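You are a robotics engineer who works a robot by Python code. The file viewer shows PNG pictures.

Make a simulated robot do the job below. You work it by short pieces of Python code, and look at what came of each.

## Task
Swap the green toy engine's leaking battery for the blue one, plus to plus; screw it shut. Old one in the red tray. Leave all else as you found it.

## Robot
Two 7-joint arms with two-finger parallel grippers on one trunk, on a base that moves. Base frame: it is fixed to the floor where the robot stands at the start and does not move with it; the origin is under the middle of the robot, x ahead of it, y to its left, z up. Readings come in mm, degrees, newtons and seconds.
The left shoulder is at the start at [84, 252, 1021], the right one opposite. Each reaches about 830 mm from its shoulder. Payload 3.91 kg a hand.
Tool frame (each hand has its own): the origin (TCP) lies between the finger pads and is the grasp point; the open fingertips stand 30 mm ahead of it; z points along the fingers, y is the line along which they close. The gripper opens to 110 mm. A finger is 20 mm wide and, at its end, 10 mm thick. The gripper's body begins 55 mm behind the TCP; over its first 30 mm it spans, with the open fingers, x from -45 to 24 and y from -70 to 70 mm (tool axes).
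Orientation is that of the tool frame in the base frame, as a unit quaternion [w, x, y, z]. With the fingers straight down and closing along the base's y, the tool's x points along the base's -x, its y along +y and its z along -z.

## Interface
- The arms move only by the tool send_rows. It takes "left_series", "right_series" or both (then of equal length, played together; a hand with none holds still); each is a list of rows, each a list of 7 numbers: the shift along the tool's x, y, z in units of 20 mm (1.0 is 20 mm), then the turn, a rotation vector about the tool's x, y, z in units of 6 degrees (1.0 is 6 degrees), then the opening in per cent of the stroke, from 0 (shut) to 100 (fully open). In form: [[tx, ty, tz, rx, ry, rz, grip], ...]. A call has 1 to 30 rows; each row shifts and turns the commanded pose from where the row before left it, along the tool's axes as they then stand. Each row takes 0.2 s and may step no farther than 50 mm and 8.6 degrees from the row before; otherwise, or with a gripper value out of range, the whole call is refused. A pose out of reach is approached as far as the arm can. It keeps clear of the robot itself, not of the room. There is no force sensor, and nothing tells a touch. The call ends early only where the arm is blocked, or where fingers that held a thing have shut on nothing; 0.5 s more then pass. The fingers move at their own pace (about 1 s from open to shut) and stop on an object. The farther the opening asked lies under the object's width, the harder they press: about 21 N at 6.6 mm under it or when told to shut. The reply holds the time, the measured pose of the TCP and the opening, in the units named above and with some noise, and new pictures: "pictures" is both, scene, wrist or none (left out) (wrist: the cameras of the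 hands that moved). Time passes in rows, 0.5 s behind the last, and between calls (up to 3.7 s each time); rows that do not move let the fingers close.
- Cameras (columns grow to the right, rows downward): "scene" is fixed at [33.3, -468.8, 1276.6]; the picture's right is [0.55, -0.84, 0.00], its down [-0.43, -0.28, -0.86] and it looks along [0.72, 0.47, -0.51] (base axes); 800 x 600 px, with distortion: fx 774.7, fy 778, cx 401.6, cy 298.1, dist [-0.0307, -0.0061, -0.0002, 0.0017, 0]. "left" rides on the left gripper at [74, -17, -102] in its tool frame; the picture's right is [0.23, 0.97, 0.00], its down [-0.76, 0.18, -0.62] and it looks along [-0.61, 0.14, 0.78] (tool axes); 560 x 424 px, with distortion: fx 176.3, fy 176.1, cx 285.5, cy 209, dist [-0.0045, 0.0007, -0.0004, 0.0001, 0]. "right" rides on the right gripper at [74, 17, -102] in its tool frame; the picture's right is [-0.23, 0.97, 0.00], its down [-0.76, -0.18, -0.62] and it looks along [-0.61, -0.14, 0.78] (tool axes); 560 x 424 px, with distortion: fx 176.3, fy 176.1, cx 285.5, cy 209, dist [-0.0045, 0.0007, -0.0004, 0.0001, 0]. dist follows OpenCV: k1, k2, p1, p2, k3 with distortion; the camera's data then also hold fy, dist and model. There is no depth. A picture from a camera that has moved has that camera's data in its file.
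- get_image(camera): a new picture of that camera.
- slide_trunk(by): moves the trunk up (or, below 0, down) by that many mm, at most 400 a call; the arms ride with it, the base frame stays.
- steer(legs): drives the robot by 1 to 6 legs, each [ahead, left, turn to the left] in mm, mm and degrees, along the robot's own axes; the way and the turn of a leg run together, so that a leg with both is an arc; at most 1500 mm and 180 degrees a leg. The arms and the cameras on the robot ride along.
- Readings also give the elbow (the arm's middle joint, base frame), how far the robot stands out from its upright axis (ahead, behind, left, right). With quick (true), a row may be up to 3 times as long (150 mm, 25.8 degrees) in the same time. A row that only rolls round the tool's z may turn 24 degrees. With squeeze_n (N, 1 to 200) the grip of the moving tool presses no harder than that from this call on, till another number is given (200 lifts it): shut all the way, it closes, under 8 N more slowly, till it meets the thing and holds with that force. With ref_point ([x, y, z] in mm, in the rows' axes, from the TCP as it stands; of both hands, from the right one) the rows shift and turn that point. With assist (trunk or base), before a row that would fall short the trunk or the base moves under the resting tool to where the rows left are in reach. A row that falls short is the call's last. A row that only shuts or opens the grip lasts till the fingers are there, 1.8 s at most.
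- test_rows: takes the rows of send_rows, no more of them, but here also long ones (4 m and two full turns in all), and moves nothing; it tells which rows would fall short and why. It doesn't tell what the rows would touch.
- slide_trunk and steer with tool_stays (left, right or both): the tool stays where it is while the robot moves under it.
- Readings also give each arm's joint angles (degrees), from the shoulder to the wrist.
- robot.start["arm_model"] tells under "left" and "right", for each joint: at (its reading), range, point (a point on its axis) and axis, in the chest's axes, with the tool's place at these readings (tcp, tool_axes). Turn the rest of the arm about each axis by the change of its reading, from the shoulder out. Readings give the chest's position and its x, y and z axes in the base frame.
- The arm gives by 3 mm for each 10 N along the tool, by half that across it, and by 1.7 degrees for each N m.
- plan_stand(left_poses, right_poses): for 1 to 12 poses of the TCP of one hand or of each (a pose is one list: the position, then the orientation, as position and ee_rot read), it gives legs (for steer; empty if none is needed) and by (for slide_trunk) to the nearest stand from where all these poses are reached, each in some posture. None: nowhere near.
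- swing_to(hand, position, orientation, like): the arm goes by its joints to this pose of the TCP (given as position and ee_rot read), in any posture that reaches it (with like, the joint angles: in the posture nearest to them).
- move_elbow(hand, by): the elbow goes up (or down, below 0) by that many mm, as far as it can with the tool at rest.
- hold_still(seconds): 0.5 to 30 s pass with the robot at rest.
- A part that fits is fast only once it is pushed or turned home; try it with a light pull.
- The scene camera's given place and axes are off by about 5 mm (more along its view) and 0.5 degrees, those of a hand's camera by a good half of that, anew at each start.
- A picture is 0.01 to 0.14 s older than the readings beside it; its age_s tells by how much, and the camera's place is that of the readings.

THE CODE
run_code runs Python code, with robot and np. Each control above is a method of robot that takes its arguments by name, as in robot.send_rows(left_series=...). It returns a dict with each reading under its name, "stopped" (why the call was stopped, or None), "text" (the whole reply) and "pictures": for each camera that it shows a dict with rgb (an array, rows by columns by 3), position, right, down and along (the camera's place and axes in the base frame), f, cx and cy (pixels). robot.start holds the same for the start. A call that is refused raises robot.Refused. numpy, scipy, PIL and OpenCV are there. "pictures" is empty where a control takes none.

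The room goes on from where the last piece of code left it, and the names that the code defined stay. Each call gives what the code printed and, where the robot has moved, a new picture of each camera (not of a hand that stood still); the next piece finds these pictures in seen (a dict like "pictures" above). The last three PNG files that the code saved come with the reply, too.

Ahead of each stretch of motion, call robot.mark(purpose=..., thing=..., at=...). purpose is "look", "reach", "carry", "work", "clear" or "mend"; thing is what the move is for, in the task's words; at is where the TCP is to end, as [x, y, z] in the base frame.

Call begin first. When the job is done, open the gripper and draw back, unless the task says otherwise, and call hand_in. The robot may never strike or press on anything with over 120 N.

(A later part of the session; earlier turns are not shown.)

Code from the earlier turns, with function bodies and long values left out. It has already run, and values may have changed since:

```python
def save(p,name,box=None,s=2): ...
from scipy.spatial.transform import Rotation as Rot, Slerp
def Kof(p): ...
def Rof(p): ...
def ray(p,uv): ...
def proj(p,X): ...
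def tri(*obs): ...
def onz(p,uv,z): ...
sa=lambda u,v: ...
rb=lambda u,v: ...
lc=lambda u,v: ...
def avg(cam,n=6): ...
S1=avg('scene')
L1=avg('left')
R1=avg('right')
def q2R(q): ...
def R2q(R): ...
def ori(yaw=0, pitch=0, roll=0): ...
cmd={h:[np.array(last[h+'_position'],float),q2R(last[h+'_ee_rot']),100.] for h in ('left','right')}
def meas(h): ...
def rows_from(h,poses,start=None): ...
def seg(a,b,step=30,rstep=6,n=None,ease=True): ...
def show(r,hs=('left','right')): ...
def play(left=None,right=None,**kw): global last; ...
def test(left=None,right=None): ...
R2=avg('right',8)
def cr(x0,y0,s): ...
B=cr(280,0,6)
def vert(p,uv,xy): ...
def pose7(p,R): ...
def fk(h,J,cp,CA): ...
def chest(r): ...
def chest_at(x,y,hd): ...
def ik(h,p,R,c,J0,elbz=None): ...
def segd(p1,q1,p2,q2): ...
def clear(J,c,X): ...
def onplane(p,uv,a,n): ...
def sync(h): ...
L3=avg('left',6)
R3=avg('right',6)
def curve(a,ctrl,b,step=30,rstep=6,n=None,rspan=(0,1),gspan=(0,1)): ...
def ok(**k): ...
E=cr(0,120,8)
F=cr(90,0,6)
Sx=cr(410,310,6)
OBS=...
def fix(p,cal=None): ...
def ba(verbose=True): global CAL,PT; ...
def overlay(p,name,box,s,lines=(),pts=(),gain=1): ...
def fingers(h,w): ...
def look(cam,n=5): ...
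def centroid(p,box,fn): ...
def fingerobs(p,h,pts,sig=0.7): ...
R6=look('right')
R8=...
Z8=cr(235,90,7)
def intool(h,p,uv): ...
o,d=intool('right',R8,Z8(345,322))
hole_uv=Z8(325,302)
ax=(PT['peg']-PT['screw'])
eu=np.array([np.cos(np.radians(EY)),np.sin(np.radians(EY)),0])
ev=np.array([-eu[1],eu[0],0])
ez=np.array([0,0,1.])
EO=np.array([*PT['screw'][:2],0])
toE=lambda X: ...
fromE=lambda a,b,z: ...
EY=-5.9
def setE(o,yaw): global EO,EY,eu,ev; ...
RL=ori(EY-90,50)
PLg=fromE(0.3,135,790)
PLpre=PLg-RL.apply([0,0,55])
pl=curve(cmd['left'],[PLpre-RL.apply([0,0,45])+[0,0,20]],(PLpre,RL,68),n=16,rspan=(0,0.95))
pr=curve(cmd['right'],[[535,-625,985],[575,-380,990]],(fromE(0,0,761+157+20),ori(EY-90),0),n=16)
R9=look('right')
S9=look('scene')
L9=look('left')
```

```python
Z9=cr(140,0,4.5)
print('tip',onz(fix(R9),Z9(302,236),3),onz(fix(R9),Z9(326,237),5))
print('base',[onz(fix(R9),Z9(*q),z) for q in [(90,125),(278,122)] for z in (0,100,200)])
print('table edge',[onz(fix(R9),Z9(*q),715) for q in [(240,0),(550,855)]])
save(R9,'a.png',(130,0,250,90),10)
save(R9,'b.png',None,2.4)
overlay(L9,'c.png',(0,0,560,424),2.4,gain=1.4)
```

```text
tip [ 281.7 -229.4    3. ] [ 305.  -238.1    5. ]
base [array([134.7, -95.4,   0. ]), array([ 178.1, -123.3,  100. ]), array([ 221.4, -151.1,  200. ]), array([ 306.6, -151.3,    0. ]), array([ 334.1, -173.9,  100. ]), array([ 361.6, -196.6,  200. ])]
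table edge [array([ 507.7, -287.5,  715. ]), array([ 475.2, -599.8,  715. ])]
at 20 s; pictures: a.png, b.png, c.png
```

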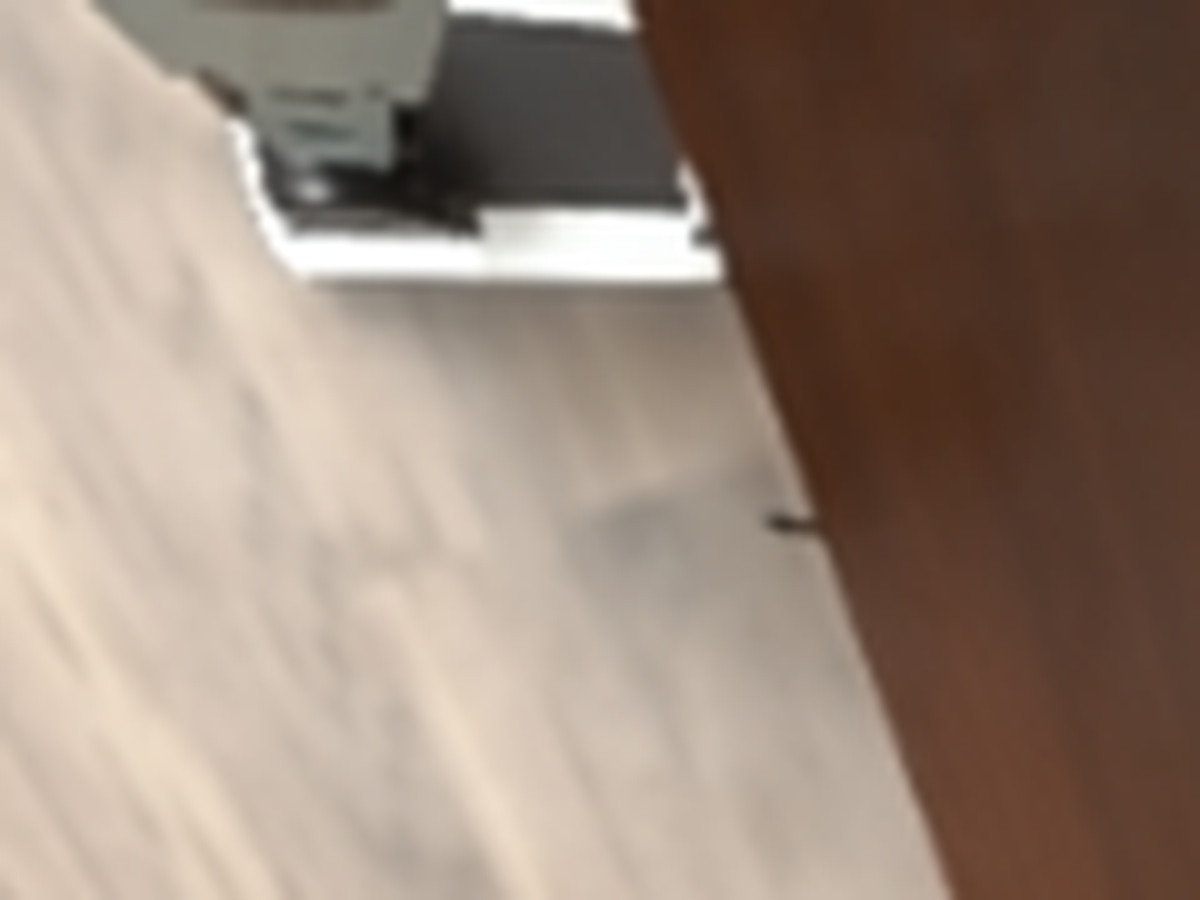

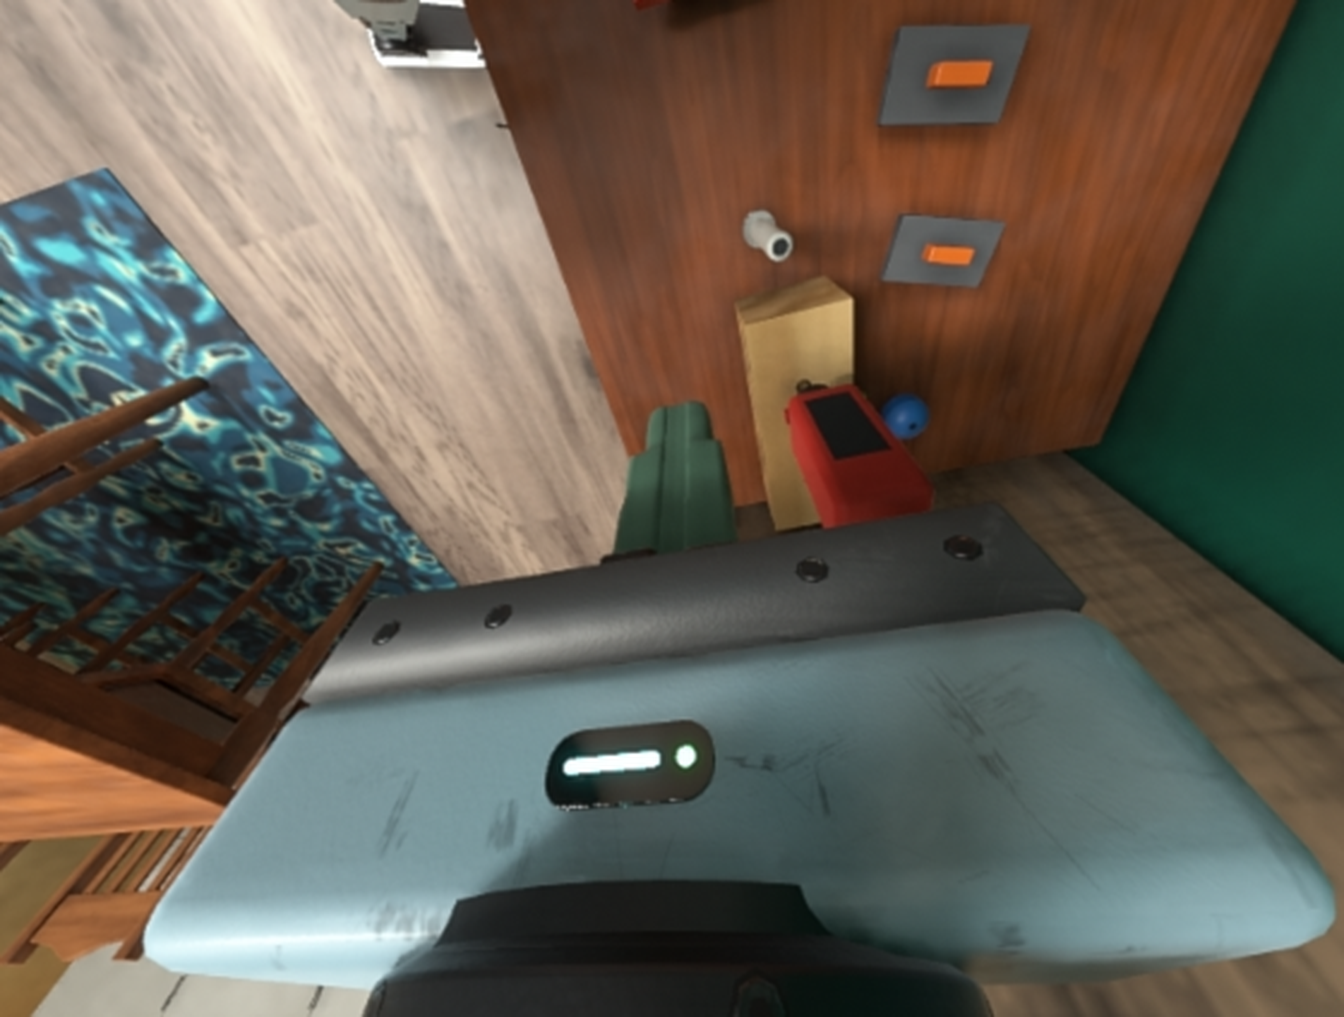

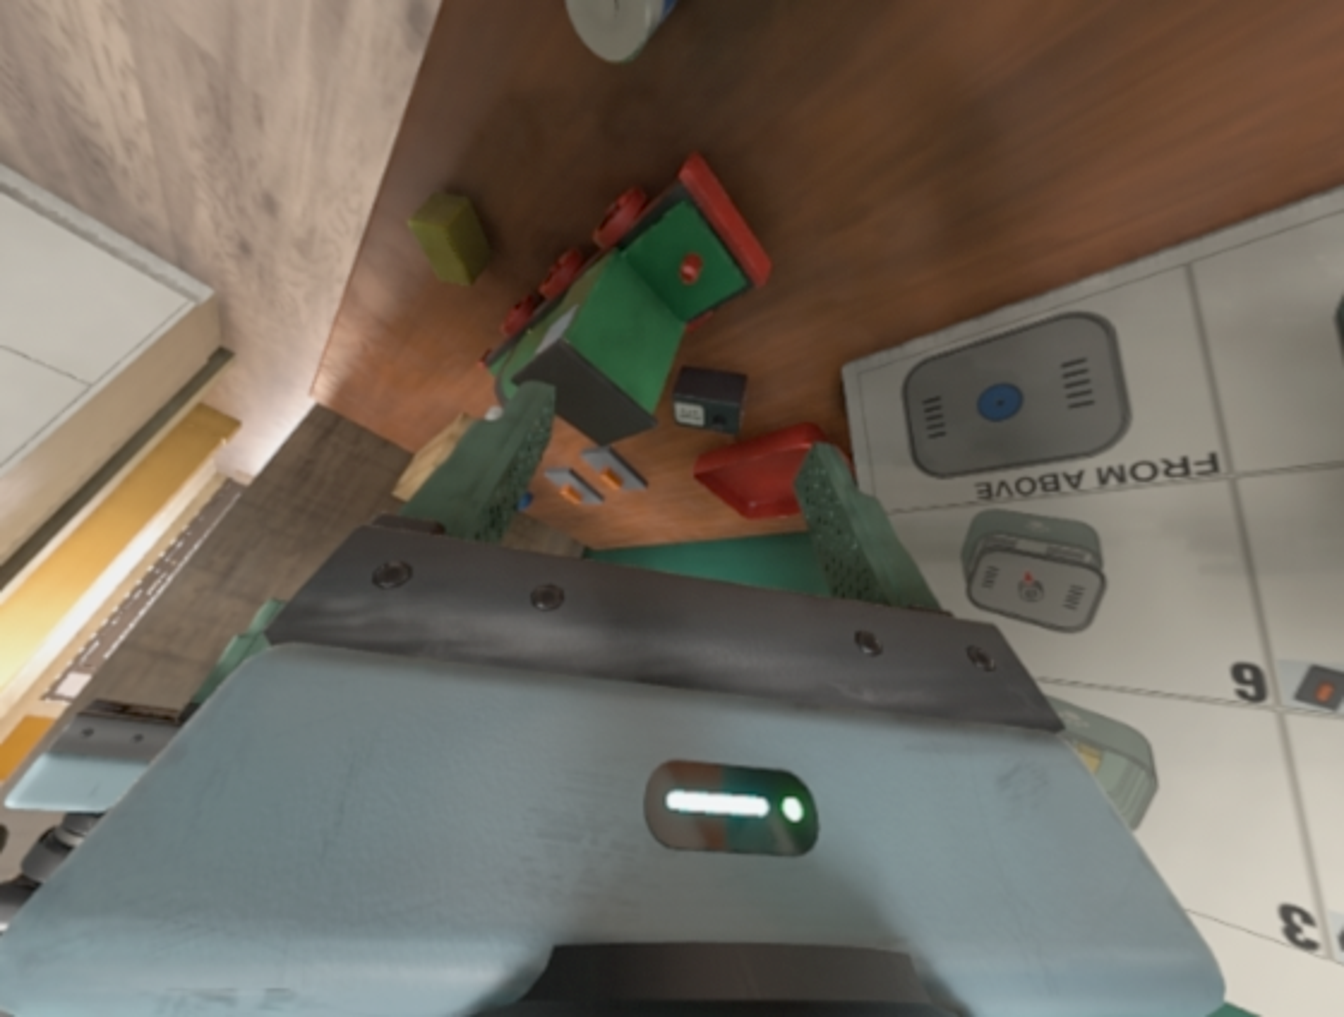

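```python
W=cr(0,0,2.4)
print('rug',onz(fix(R9),W(107,170),0),onz(fix(R9),W(0,205),0),onz(fix(R9),W(455,580),0),'chair legs',[onz(fix(R9),W(*q),0) for q in [(205,383),(158,443),(280,563),(378,566)]])
print('in R0',proj(fix(R1),[[282,-229,0],[305,-238,0]]))
print('floor seen at start',[onz(fix(L1),q,0) for q in [(0,0),(280,0),(559,0),(559,200),(389,153),(430,183)]])
save(R1,'a.png',(260,20,380,110),8)
for h in ('left','right'):
    for R in (ori(-20),ori(-20,20)):
        print(h,robot.plan_stand(**{h+'_poses':[pose7([410,-277,33],R)]})['text'])
print(seen.keys())
```

```text
rug [-502.3  -35.2    0. ] [-780.8   -2.6    0. ] [ -635.1 -1302.3     0. ] chair legs [array([-760.6, -421.9,    0. ]), array([-1077.1,  -510.9,     0. ]), array([-1191.6, -1015.2,     0. ]), array([ -857.6, -1144.4,     0. ])]
in R0 [[309.3  48.3]
 [308.1  55.2]]
floor seen at start [array([  409.1, -1151.7,     0. ]), array([153.1, -88.3,   0. ]), array([-103.4,  972.3,    0. ]), array([ 611.1, 2099.5,    0. ]), array([593.5, 682.7,   0. ]), array([ 711.6, 1075.1,    0. ])]
left legs: [[0.0, -525.0, 0.0]]
by: -200.0
left legs: [[-75.0, -525.0, 0.0]]
by: -200.0
right legs: [[-75.0, 0.0, 0.0]]
by: -200.0
right legs: [[-75.0, 0.0, 0.0]]
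by: -200.0
dict_keys(['scene', 'right', 'left'])
at 20 s; pictures: scene, a.png
```

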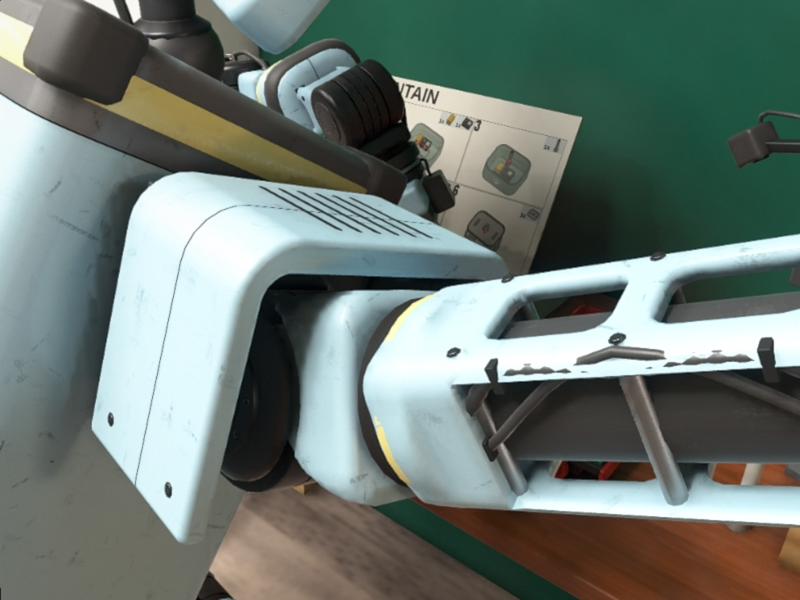

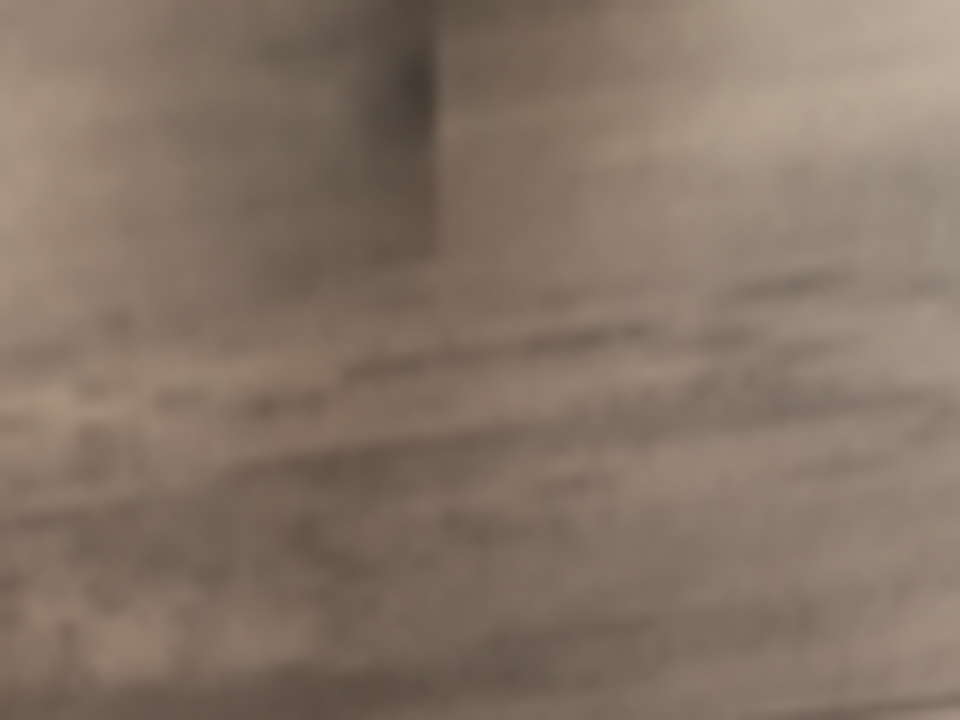

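```python
print(seen.keys())
for c in seen: print(c, seen[c]['position'])
save(seen['scene'],'a.png',(540,490,800,600),5)
save(seen['right'],'b.png',(170,0,310,150),7)
```

```text
dict_keys(['scene', 'right', 'left'])
scene [  33.3 -468.8 1276.6]
right [ 603.9 -395.1 1078.2]
left [599.7 -10.8 938.6]
at 20 s; pictures: a.png, b.png
```

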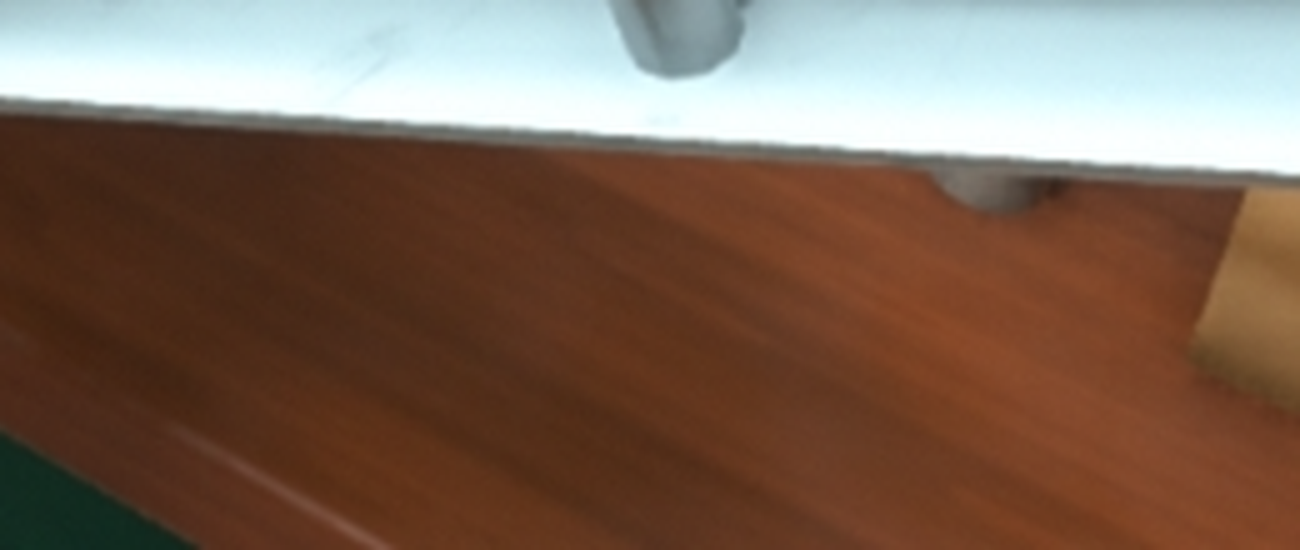

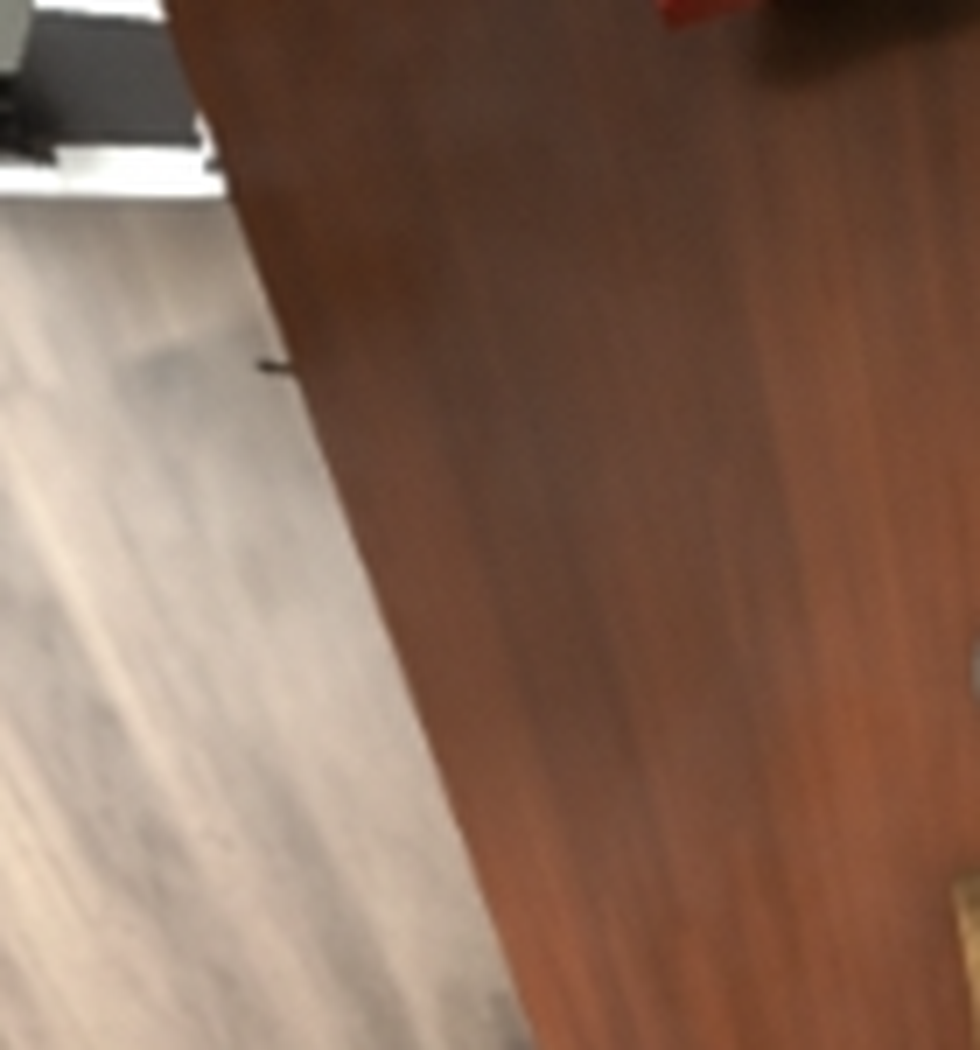

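```python
robot.mark(purpose="mend",thing="dropped yellow screwdriver",at=[385,-268,30])
r=robot.steer(legs=[[-270,0,0]]);last=r;print(r['text'])
sync('left');sync('right')
R10=look('right');L10=look('left')
save(R10,'a.png',(200,0,380,120),7)
```

```text
t: 22.1
left_position: [405.9, -31.6, 880.8]
left_ee_rot: [0.169, 0.472, 0.845, -0.186]
left_gripper_width: 90.0
left_joint angles: [116.1, 24.7, -77.0, 127.5, 70.6, -79.8, 59.3]
left_elbow: [499.6, 336.1, 984.3]
right_position: [321.9, -393.5, 976.8]
right_ee_rot: [0.003, 0.743, 0.67, 0.0]
right_gripper_width: 0.0
right_joint angles: [13.4, 115.1, 33.4, 114.9, 115.1, -88.9, 116.3]
right_elbow: [25.9, -476.1, 1158.5]
trunk travel left (down, up): [-282.0, 232.0]
robot x, y, heading: [15.6, 98.6, -15.8]
stands out: [486.0, 318.0, 429.0, 625.0]
chest position: [82.5, 77.9, 1034.3]
chest axes: [[0.7918, -0.2277, -0.5667], [0.2764, 0.961, 0.0], [0.5447, -0.1566, 0.8239]]
at 22 s; pictures: scene, right, left, a.png
```

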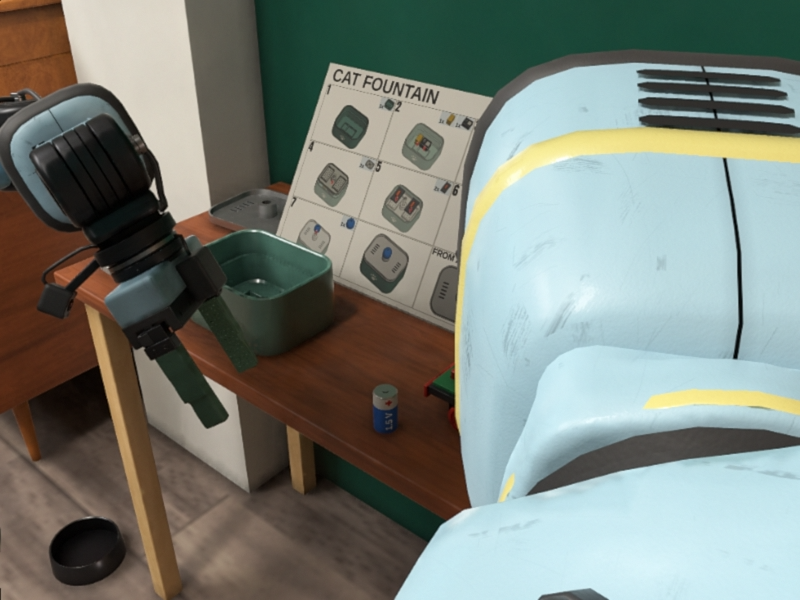

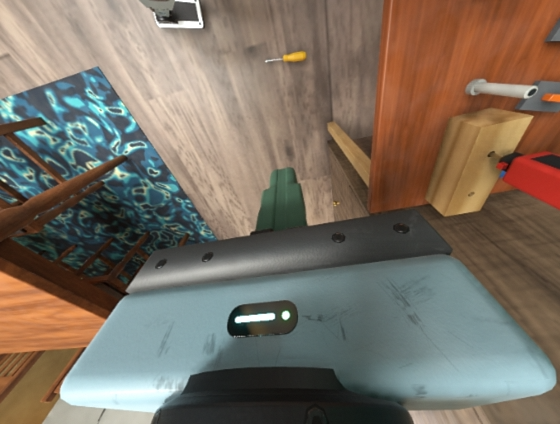

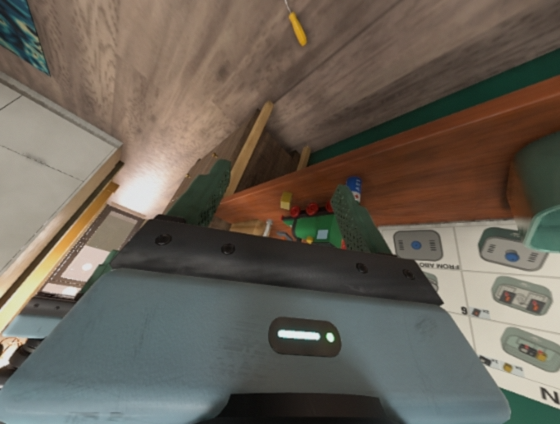

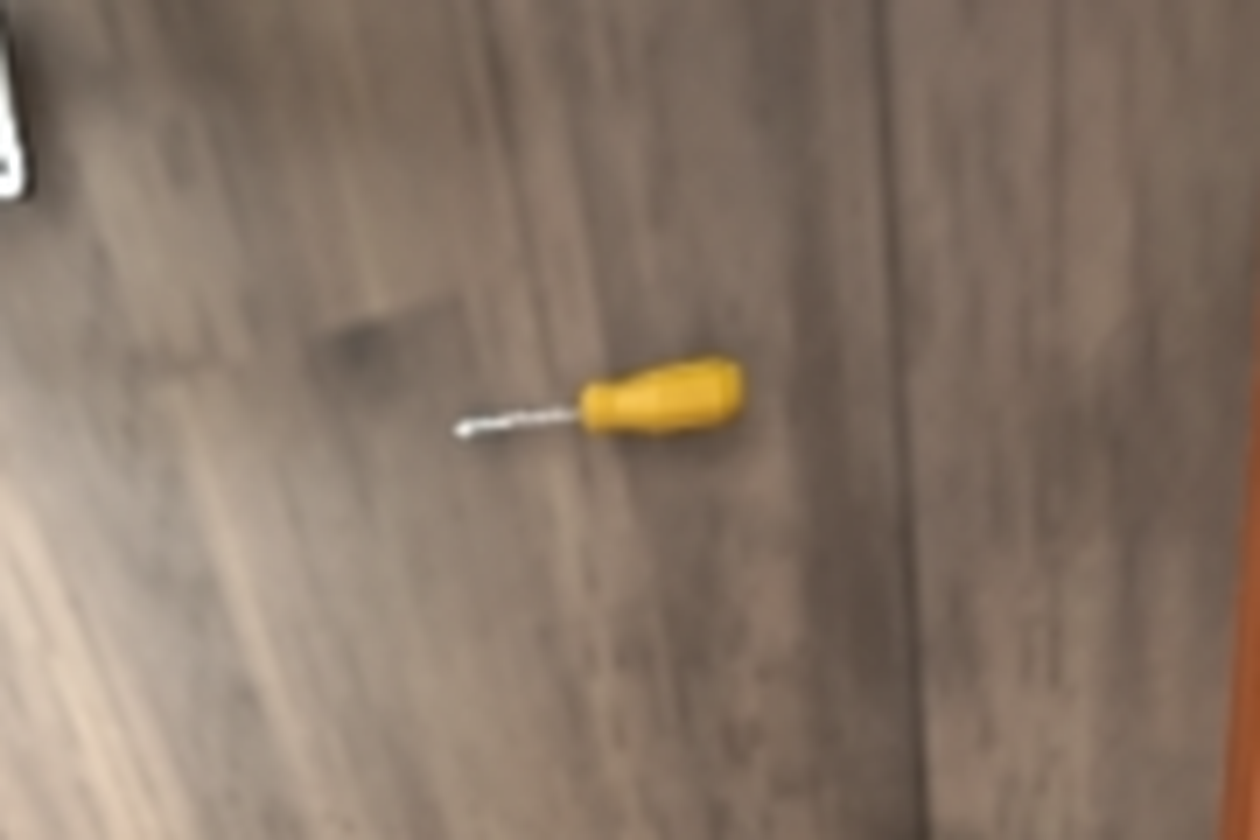

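```python
Z10=cr(200,0,7)
tipF=onz(fix(R10),Z10(455,430),14);endF=onz(fix(R10),Z10(745,387),14);print(tipF,endF,np.linalg.norm(endF-tipF),np.degrees(np.arctan2(*(endF-tipF)[[1,0]])))
print(onz(fix(L10),(304.5,45),14),onz(fix(L10),(291,13),14))
print('base',[onz(fix(R10),q,z) for q in [(158,28),(203,28)] for z in (0,100)])
c=chest(last)
# guess of the chest when lowered
for bow,dx in ((55,60),(70,130)):
  for st in [(-90,-380,-16),(-40,-400,-16)]:
    Zr=Rot.from_euler('z',st[2],degrees=True)
    cc=(np.array([st[0],st[1],0])+Zr.apply([69+dx,0,790]),Zr*Rot.from_euler('y',bow,degrees=True))
    print(bow,st,ik('left',np.array([405,-270,33.]),ori(-18,0),cc,np.array([70,20,-40,60,60,-50,30.])))
```

```text
[ 267.2 -267.5   14. ] [ 454.8 -307.6   14. ] 191.84144560583627 -12.088911061801207
[ 453.1 -309.7   14. ] [ 349.2 -284.1   14. ]
base [array([-126.9,  -18.9,    0. ]), array([-83., -47., 100.]), array([ 56.9, -80.9,   0. ]), array([  83.8, -103.3,  100. ])]
55 (-90, -380, -16) (array([ 75. ,  12.9, -56.4,  34.2,  37.2, -41.5,  22.2]), 0.0, array([ 251.6, -164. ,  469.2]))
55 (-40, -400, -16) (array([ 66. ,  19.6, -54.9,  50.1,  29.6, -44.3,  30.6]), 0.0, array([ 264.1, -132.8,  461.1]))
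70 (-90, -380, -16) (array([ 78. ,  19.7, -51.6,  53.7,  26. , -46.1,  31.2]), 0.0, array([ 262.7, -125.2,  455.7]))
70 (-40, -400, -16) (array([ 69.7,  23. , -49. ,  62.3,  20.4, -46.2,  35. ]), 0.0, array([ 274.7, -114.6,  455.9]))
at 22 s; pictures: none, as the robot has not moved
```

```python
robot.mark(purpose="mend",thing="dropped yellow screwdriver",at=[399,-296,33])
r=robot.steer(legs=[[60,-520,0]]);last=r;print(r['stopped'],r['robot x, y, heading'],r['left_position'],r['left_elbow'],r['right_position'])
sync('left');sync('right')
pl=curve(cmd['left'],[],([350,-285,460],ori(-12.5),55),step=36)
if not r['stopped'] and ok(left=pl):
    r=play(left=pl);print(r['text'])
```

```text
None [-69.5, -423.0, -15.2] [321.9, -551.5, 880.8] [412.4, -178.0, 982.0] [243.4, -912.7, 976.0]
every row is in reach
t 30.4 stopped None
  left [ 348.3 -283.2  459.3] err [-1.7  1.8 -0.7] rot err [-0.1 -0.1 -0. ] w 61.9 J [78.0, 45.8, -99.0, 98.1, 45.3, -57.0, 71.8] elb [298.6, -41.2, 833.6]
t: 30.4
left_position: [348.3, -283.2, 459.3]
left_ee_rot: [0.001, 0.109, 0.994, -0.001]
left_gripper_width: 61.9
left_joint angles: [78.0, 45.8, -99.0, 98.1, 45.3, -57.0, 71.8]
left_elbow: [298.6, -41.2, 833.6]
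right_position: [243.8, -910.9, 976.3]
right_ee_rot: [0.003, 0.739, 0.674, 0.0]
right_gripper_width: 0.0
right_joint angles: [13.3, 115.1, 33.4, 114.9, 115.0, -88.8, 116.3]
right_elbow: [-53.0, -995.3, 1161.2]
left joints allow a turn about the tool's z of: [270.0, -180.0]
trunk travel left (down, up): [-282.0, 232.0]
robot x, y, heading: [-69.4, -422.8, -15.2]
stands out: [487.0, 318.0, 542.0, 625.0]
chest position: [-2.5, -443.6, 1033.8]
chest axes: [[0.7948, -0.2172, -0.5666], [0.2636, 0.9646, 0.0], [0.5466, -0.1494, 0.824]]
at 30 s; pictures: scene, right, left
```

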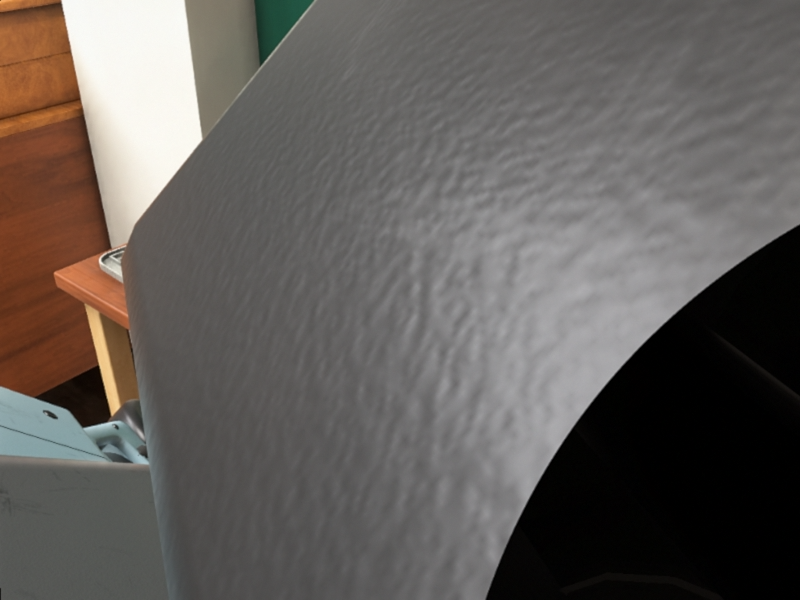

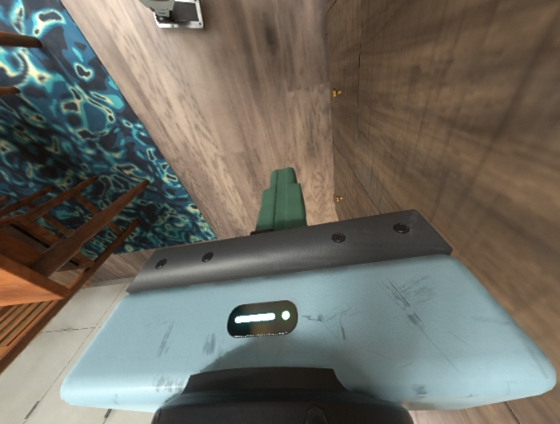

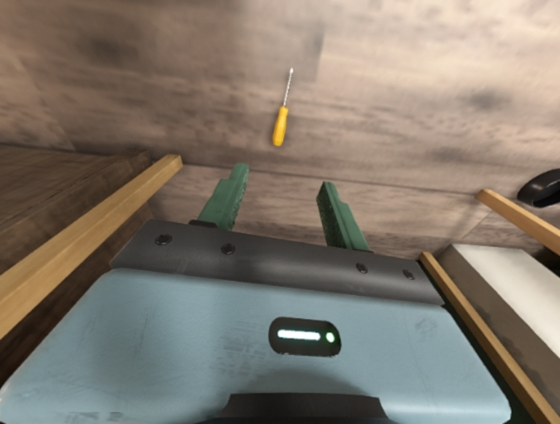

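```python
L11=look('left')
r=robot.slide_trunk(by=-250);last=r;print(r['text'])
sync('left');sync('right')
L12=look('left')
save(L12,'a.png',(220,40,350,220),6)
```

```text
t: 34.0
left_position: [350.8, -283.5, 209.7]
left_ee_rot: [-0.003, 0.11, 0.994, 0.001]
left_gripper_width: 61.9
left_joint angles: [51.5, 45.3, -54.9, 108.9, 29.1, -73.7, 56.6]
left_elbow: [234.1, -19.3, 514.5]
right_position: [244.1, -910.4, 727.5]
right_ee_rot: [0.001, 0.739, 0.674, -0.001]
right_gripper_width: 0.0
right_joint angles: [50.6, 111.5, 15.8, 126.2, 118.2, -91.7, 119.0]
right_elbow: [-44.9, -1010.5, 894.6]
trunk travel left (down, up): [-32.0, 482.0]
robot x, y, heading: [-69.5, -422.8, -15.2]
stands out: [501.0, 312.0, 550.0, 638.0]
chest position: [65.5, -462.8, 777.0]
chest axes: [[0.6511, -0.1779, -0.7379], [0.2637, 0.9646, 0.0], [0.7118, -0.1946, 0.6749]]
at 34 s; pictures: scene, right, left, a.png
```

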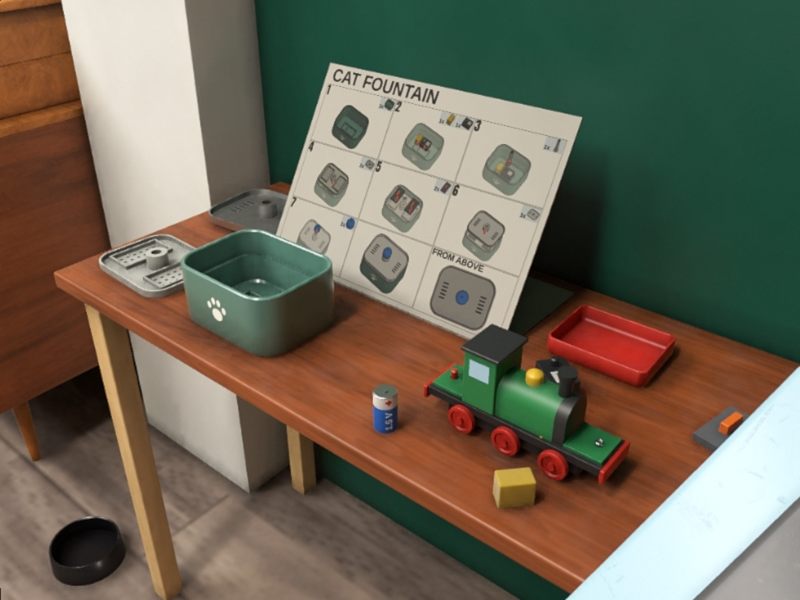

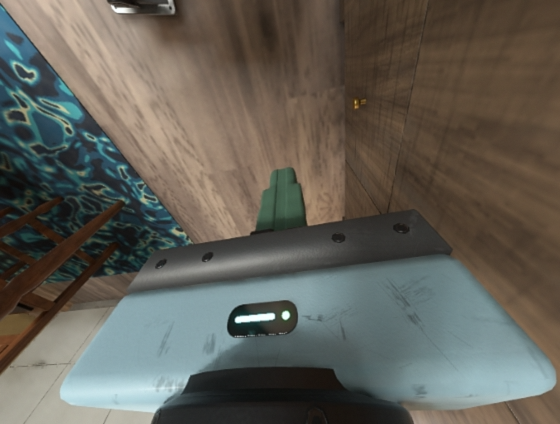

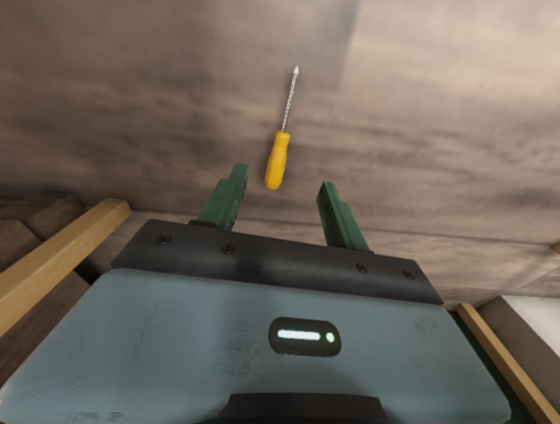

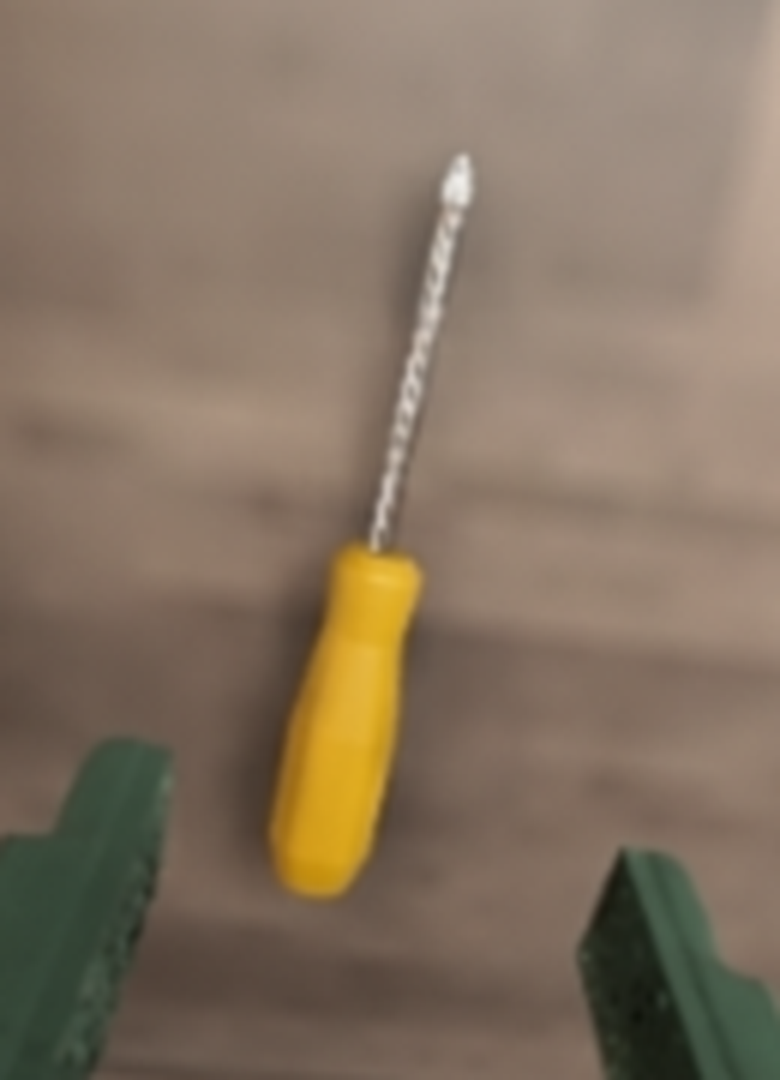

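```python
S12=look('scene',8)
Z12=cr(220,40,6)
tp=tri((fix(L12),Z12(464,152)),(fix(R9),Z9(302,236)));print('tip(R9 may be earlier)',tp)
for z in (5,14):print([onz(fix(L12),Z12(*q),z) for q in [(464,152),(378,548),(343,735),(320,845),(313,897)]])
a=onz(fix(L12),Z12(464,152),12);b=onz(fix(L12),Z12(320,845),14);d=(b-a);d[2]=0;d/=np.linalg.norm(d)
yawF=np.degrees(np.arctan2(d[1],d[0]));print(yawF)
end=onz(fix(L12),Z12(313,897),23);print('end',end,np.dot(end-a,d))
GF=a+d*(np.dot(end-a,d)-54);print(GF)
pl=curve(cmd['left'],[[GF[0],GF[1],150]],([GF[0],GF[1],72],ori(yawF),50),step=25)
if ok(left=pl+[([GF[0],GF[1],33],ori(yawF),50)]):
    r=play(left=pl)
    L13=look('left')
    overlay(L13,'a.png',(200,0,380,240),5,[(proj(fix(L13),X),'yellow') for X in fingers('left',r['left_gripper_width'])],[(proj(fix(L13),[[GF[0],GF[1],14],[GF[0],GF[1],28]]),'red')])
```

```text
tip(R9 may be earlier) (array([ 275.9, -249.4,    6.8]), [20.6, 20.6])
[array([ 268.6, -268.6,    5. ]), array([ 353.1, -287.3,    5. ]), array([ 407.2, -297.5,    5. ]), array([ 445.1, -305.5,    5. ]), array([ 465. , -308.3,    5. ])]
[array([ 268.8, -269.1,   14. ]), array([ 350.9, -287.2,   14. ]), array([ 403.3, -297.1,   14. ]), array([ 440.2, -304.8,   14. ]), array([ 459.5, -307.6,   14. ])]
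-11.81685189505911
end [ 453.9 -306.9   23. ] 188.99102651566756
[ 400.9 -296.6   12. ]
every row is in reach
t 35.9 stopped None
  left [ 401.2 -294.2   71.8] err [ 0.3  2.4 -0.2] rot err [-0.3 -0.7  0.2] w 56.0 J [57.9, 27.4, -55.9, 67.4, 29.5, -53.3, 42.3] elb [248.3, -115.3, 462.5]
at 36 s; pictures: scene, left, a.png
```

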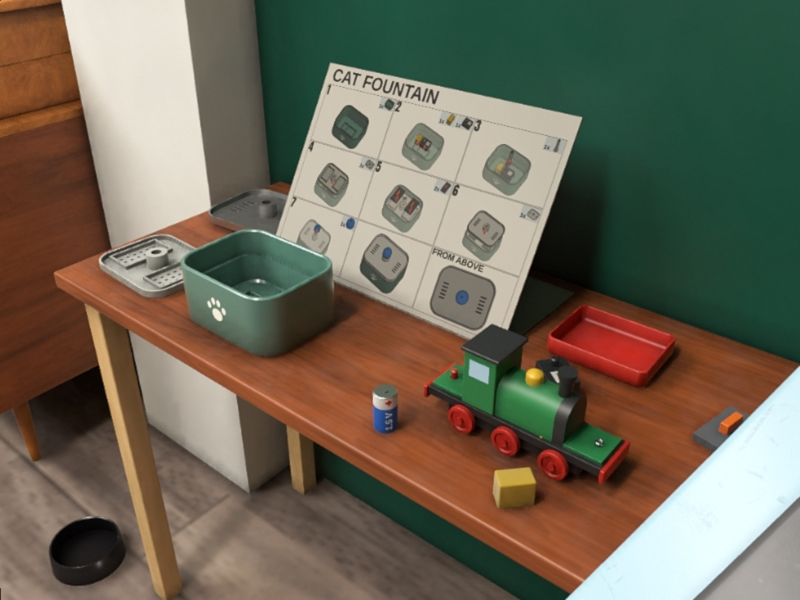

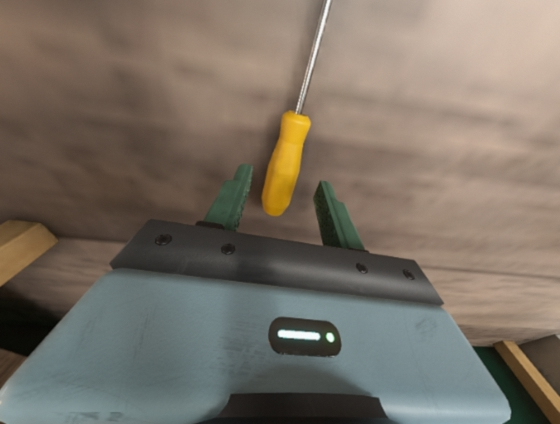

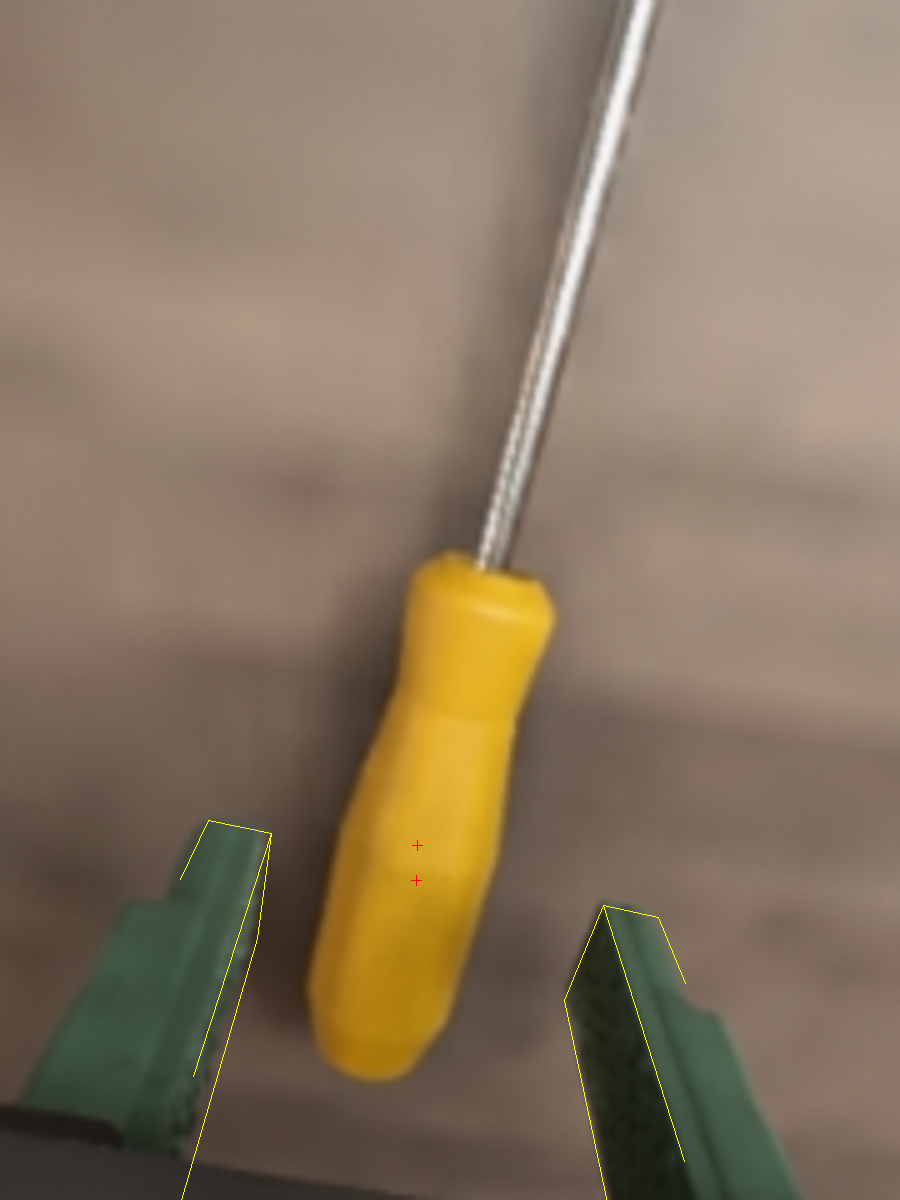

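```python
sync('left')
G2=GF+2*d;G2[2]=33.5;RF=ori(yawF)
r=play(left=seg(cmd['left'],(G2,RF,42),step=13)+[(G2,RF,0)])
L14=look('left')
if 22<r['left_gripper_width']<34:
    r=play(left=curve(cmd['left'],[G2+[0,0,80]],([345,-300,200],RF,0),step=28))
    L15=look('left')
    overlay(L15,'a.png',(200,0,380,260),4,[(proj(fix(L15),X),'yellow') for X in fingers('left',r['left_gripper_width'])])
```

```text
t 37.4 stopped None
  left [ 402.8 -298.4   33.4] err [-0.1 -1.4 -0.1] rot err [0.3 0.3 0.1] w 30.3 J [60.7, 20.4, -56.2, 51.6, 31.5, -47.0, 36.5] elb [254.7, -154.9, 452.7]
t 39.2 stopped None
  left [ 346.1 -302.8  200.7] err [ 1.1 -2.8  0.7] rot err [0.3 0.3 0.1] w 30.3 J [51.1, 41.0, -54.8, 106.6, 26.6, -75.1, 57.3] elb [231.0, -39.1, 498.0]
at 39 s; pictures: scene, left, a.png
```

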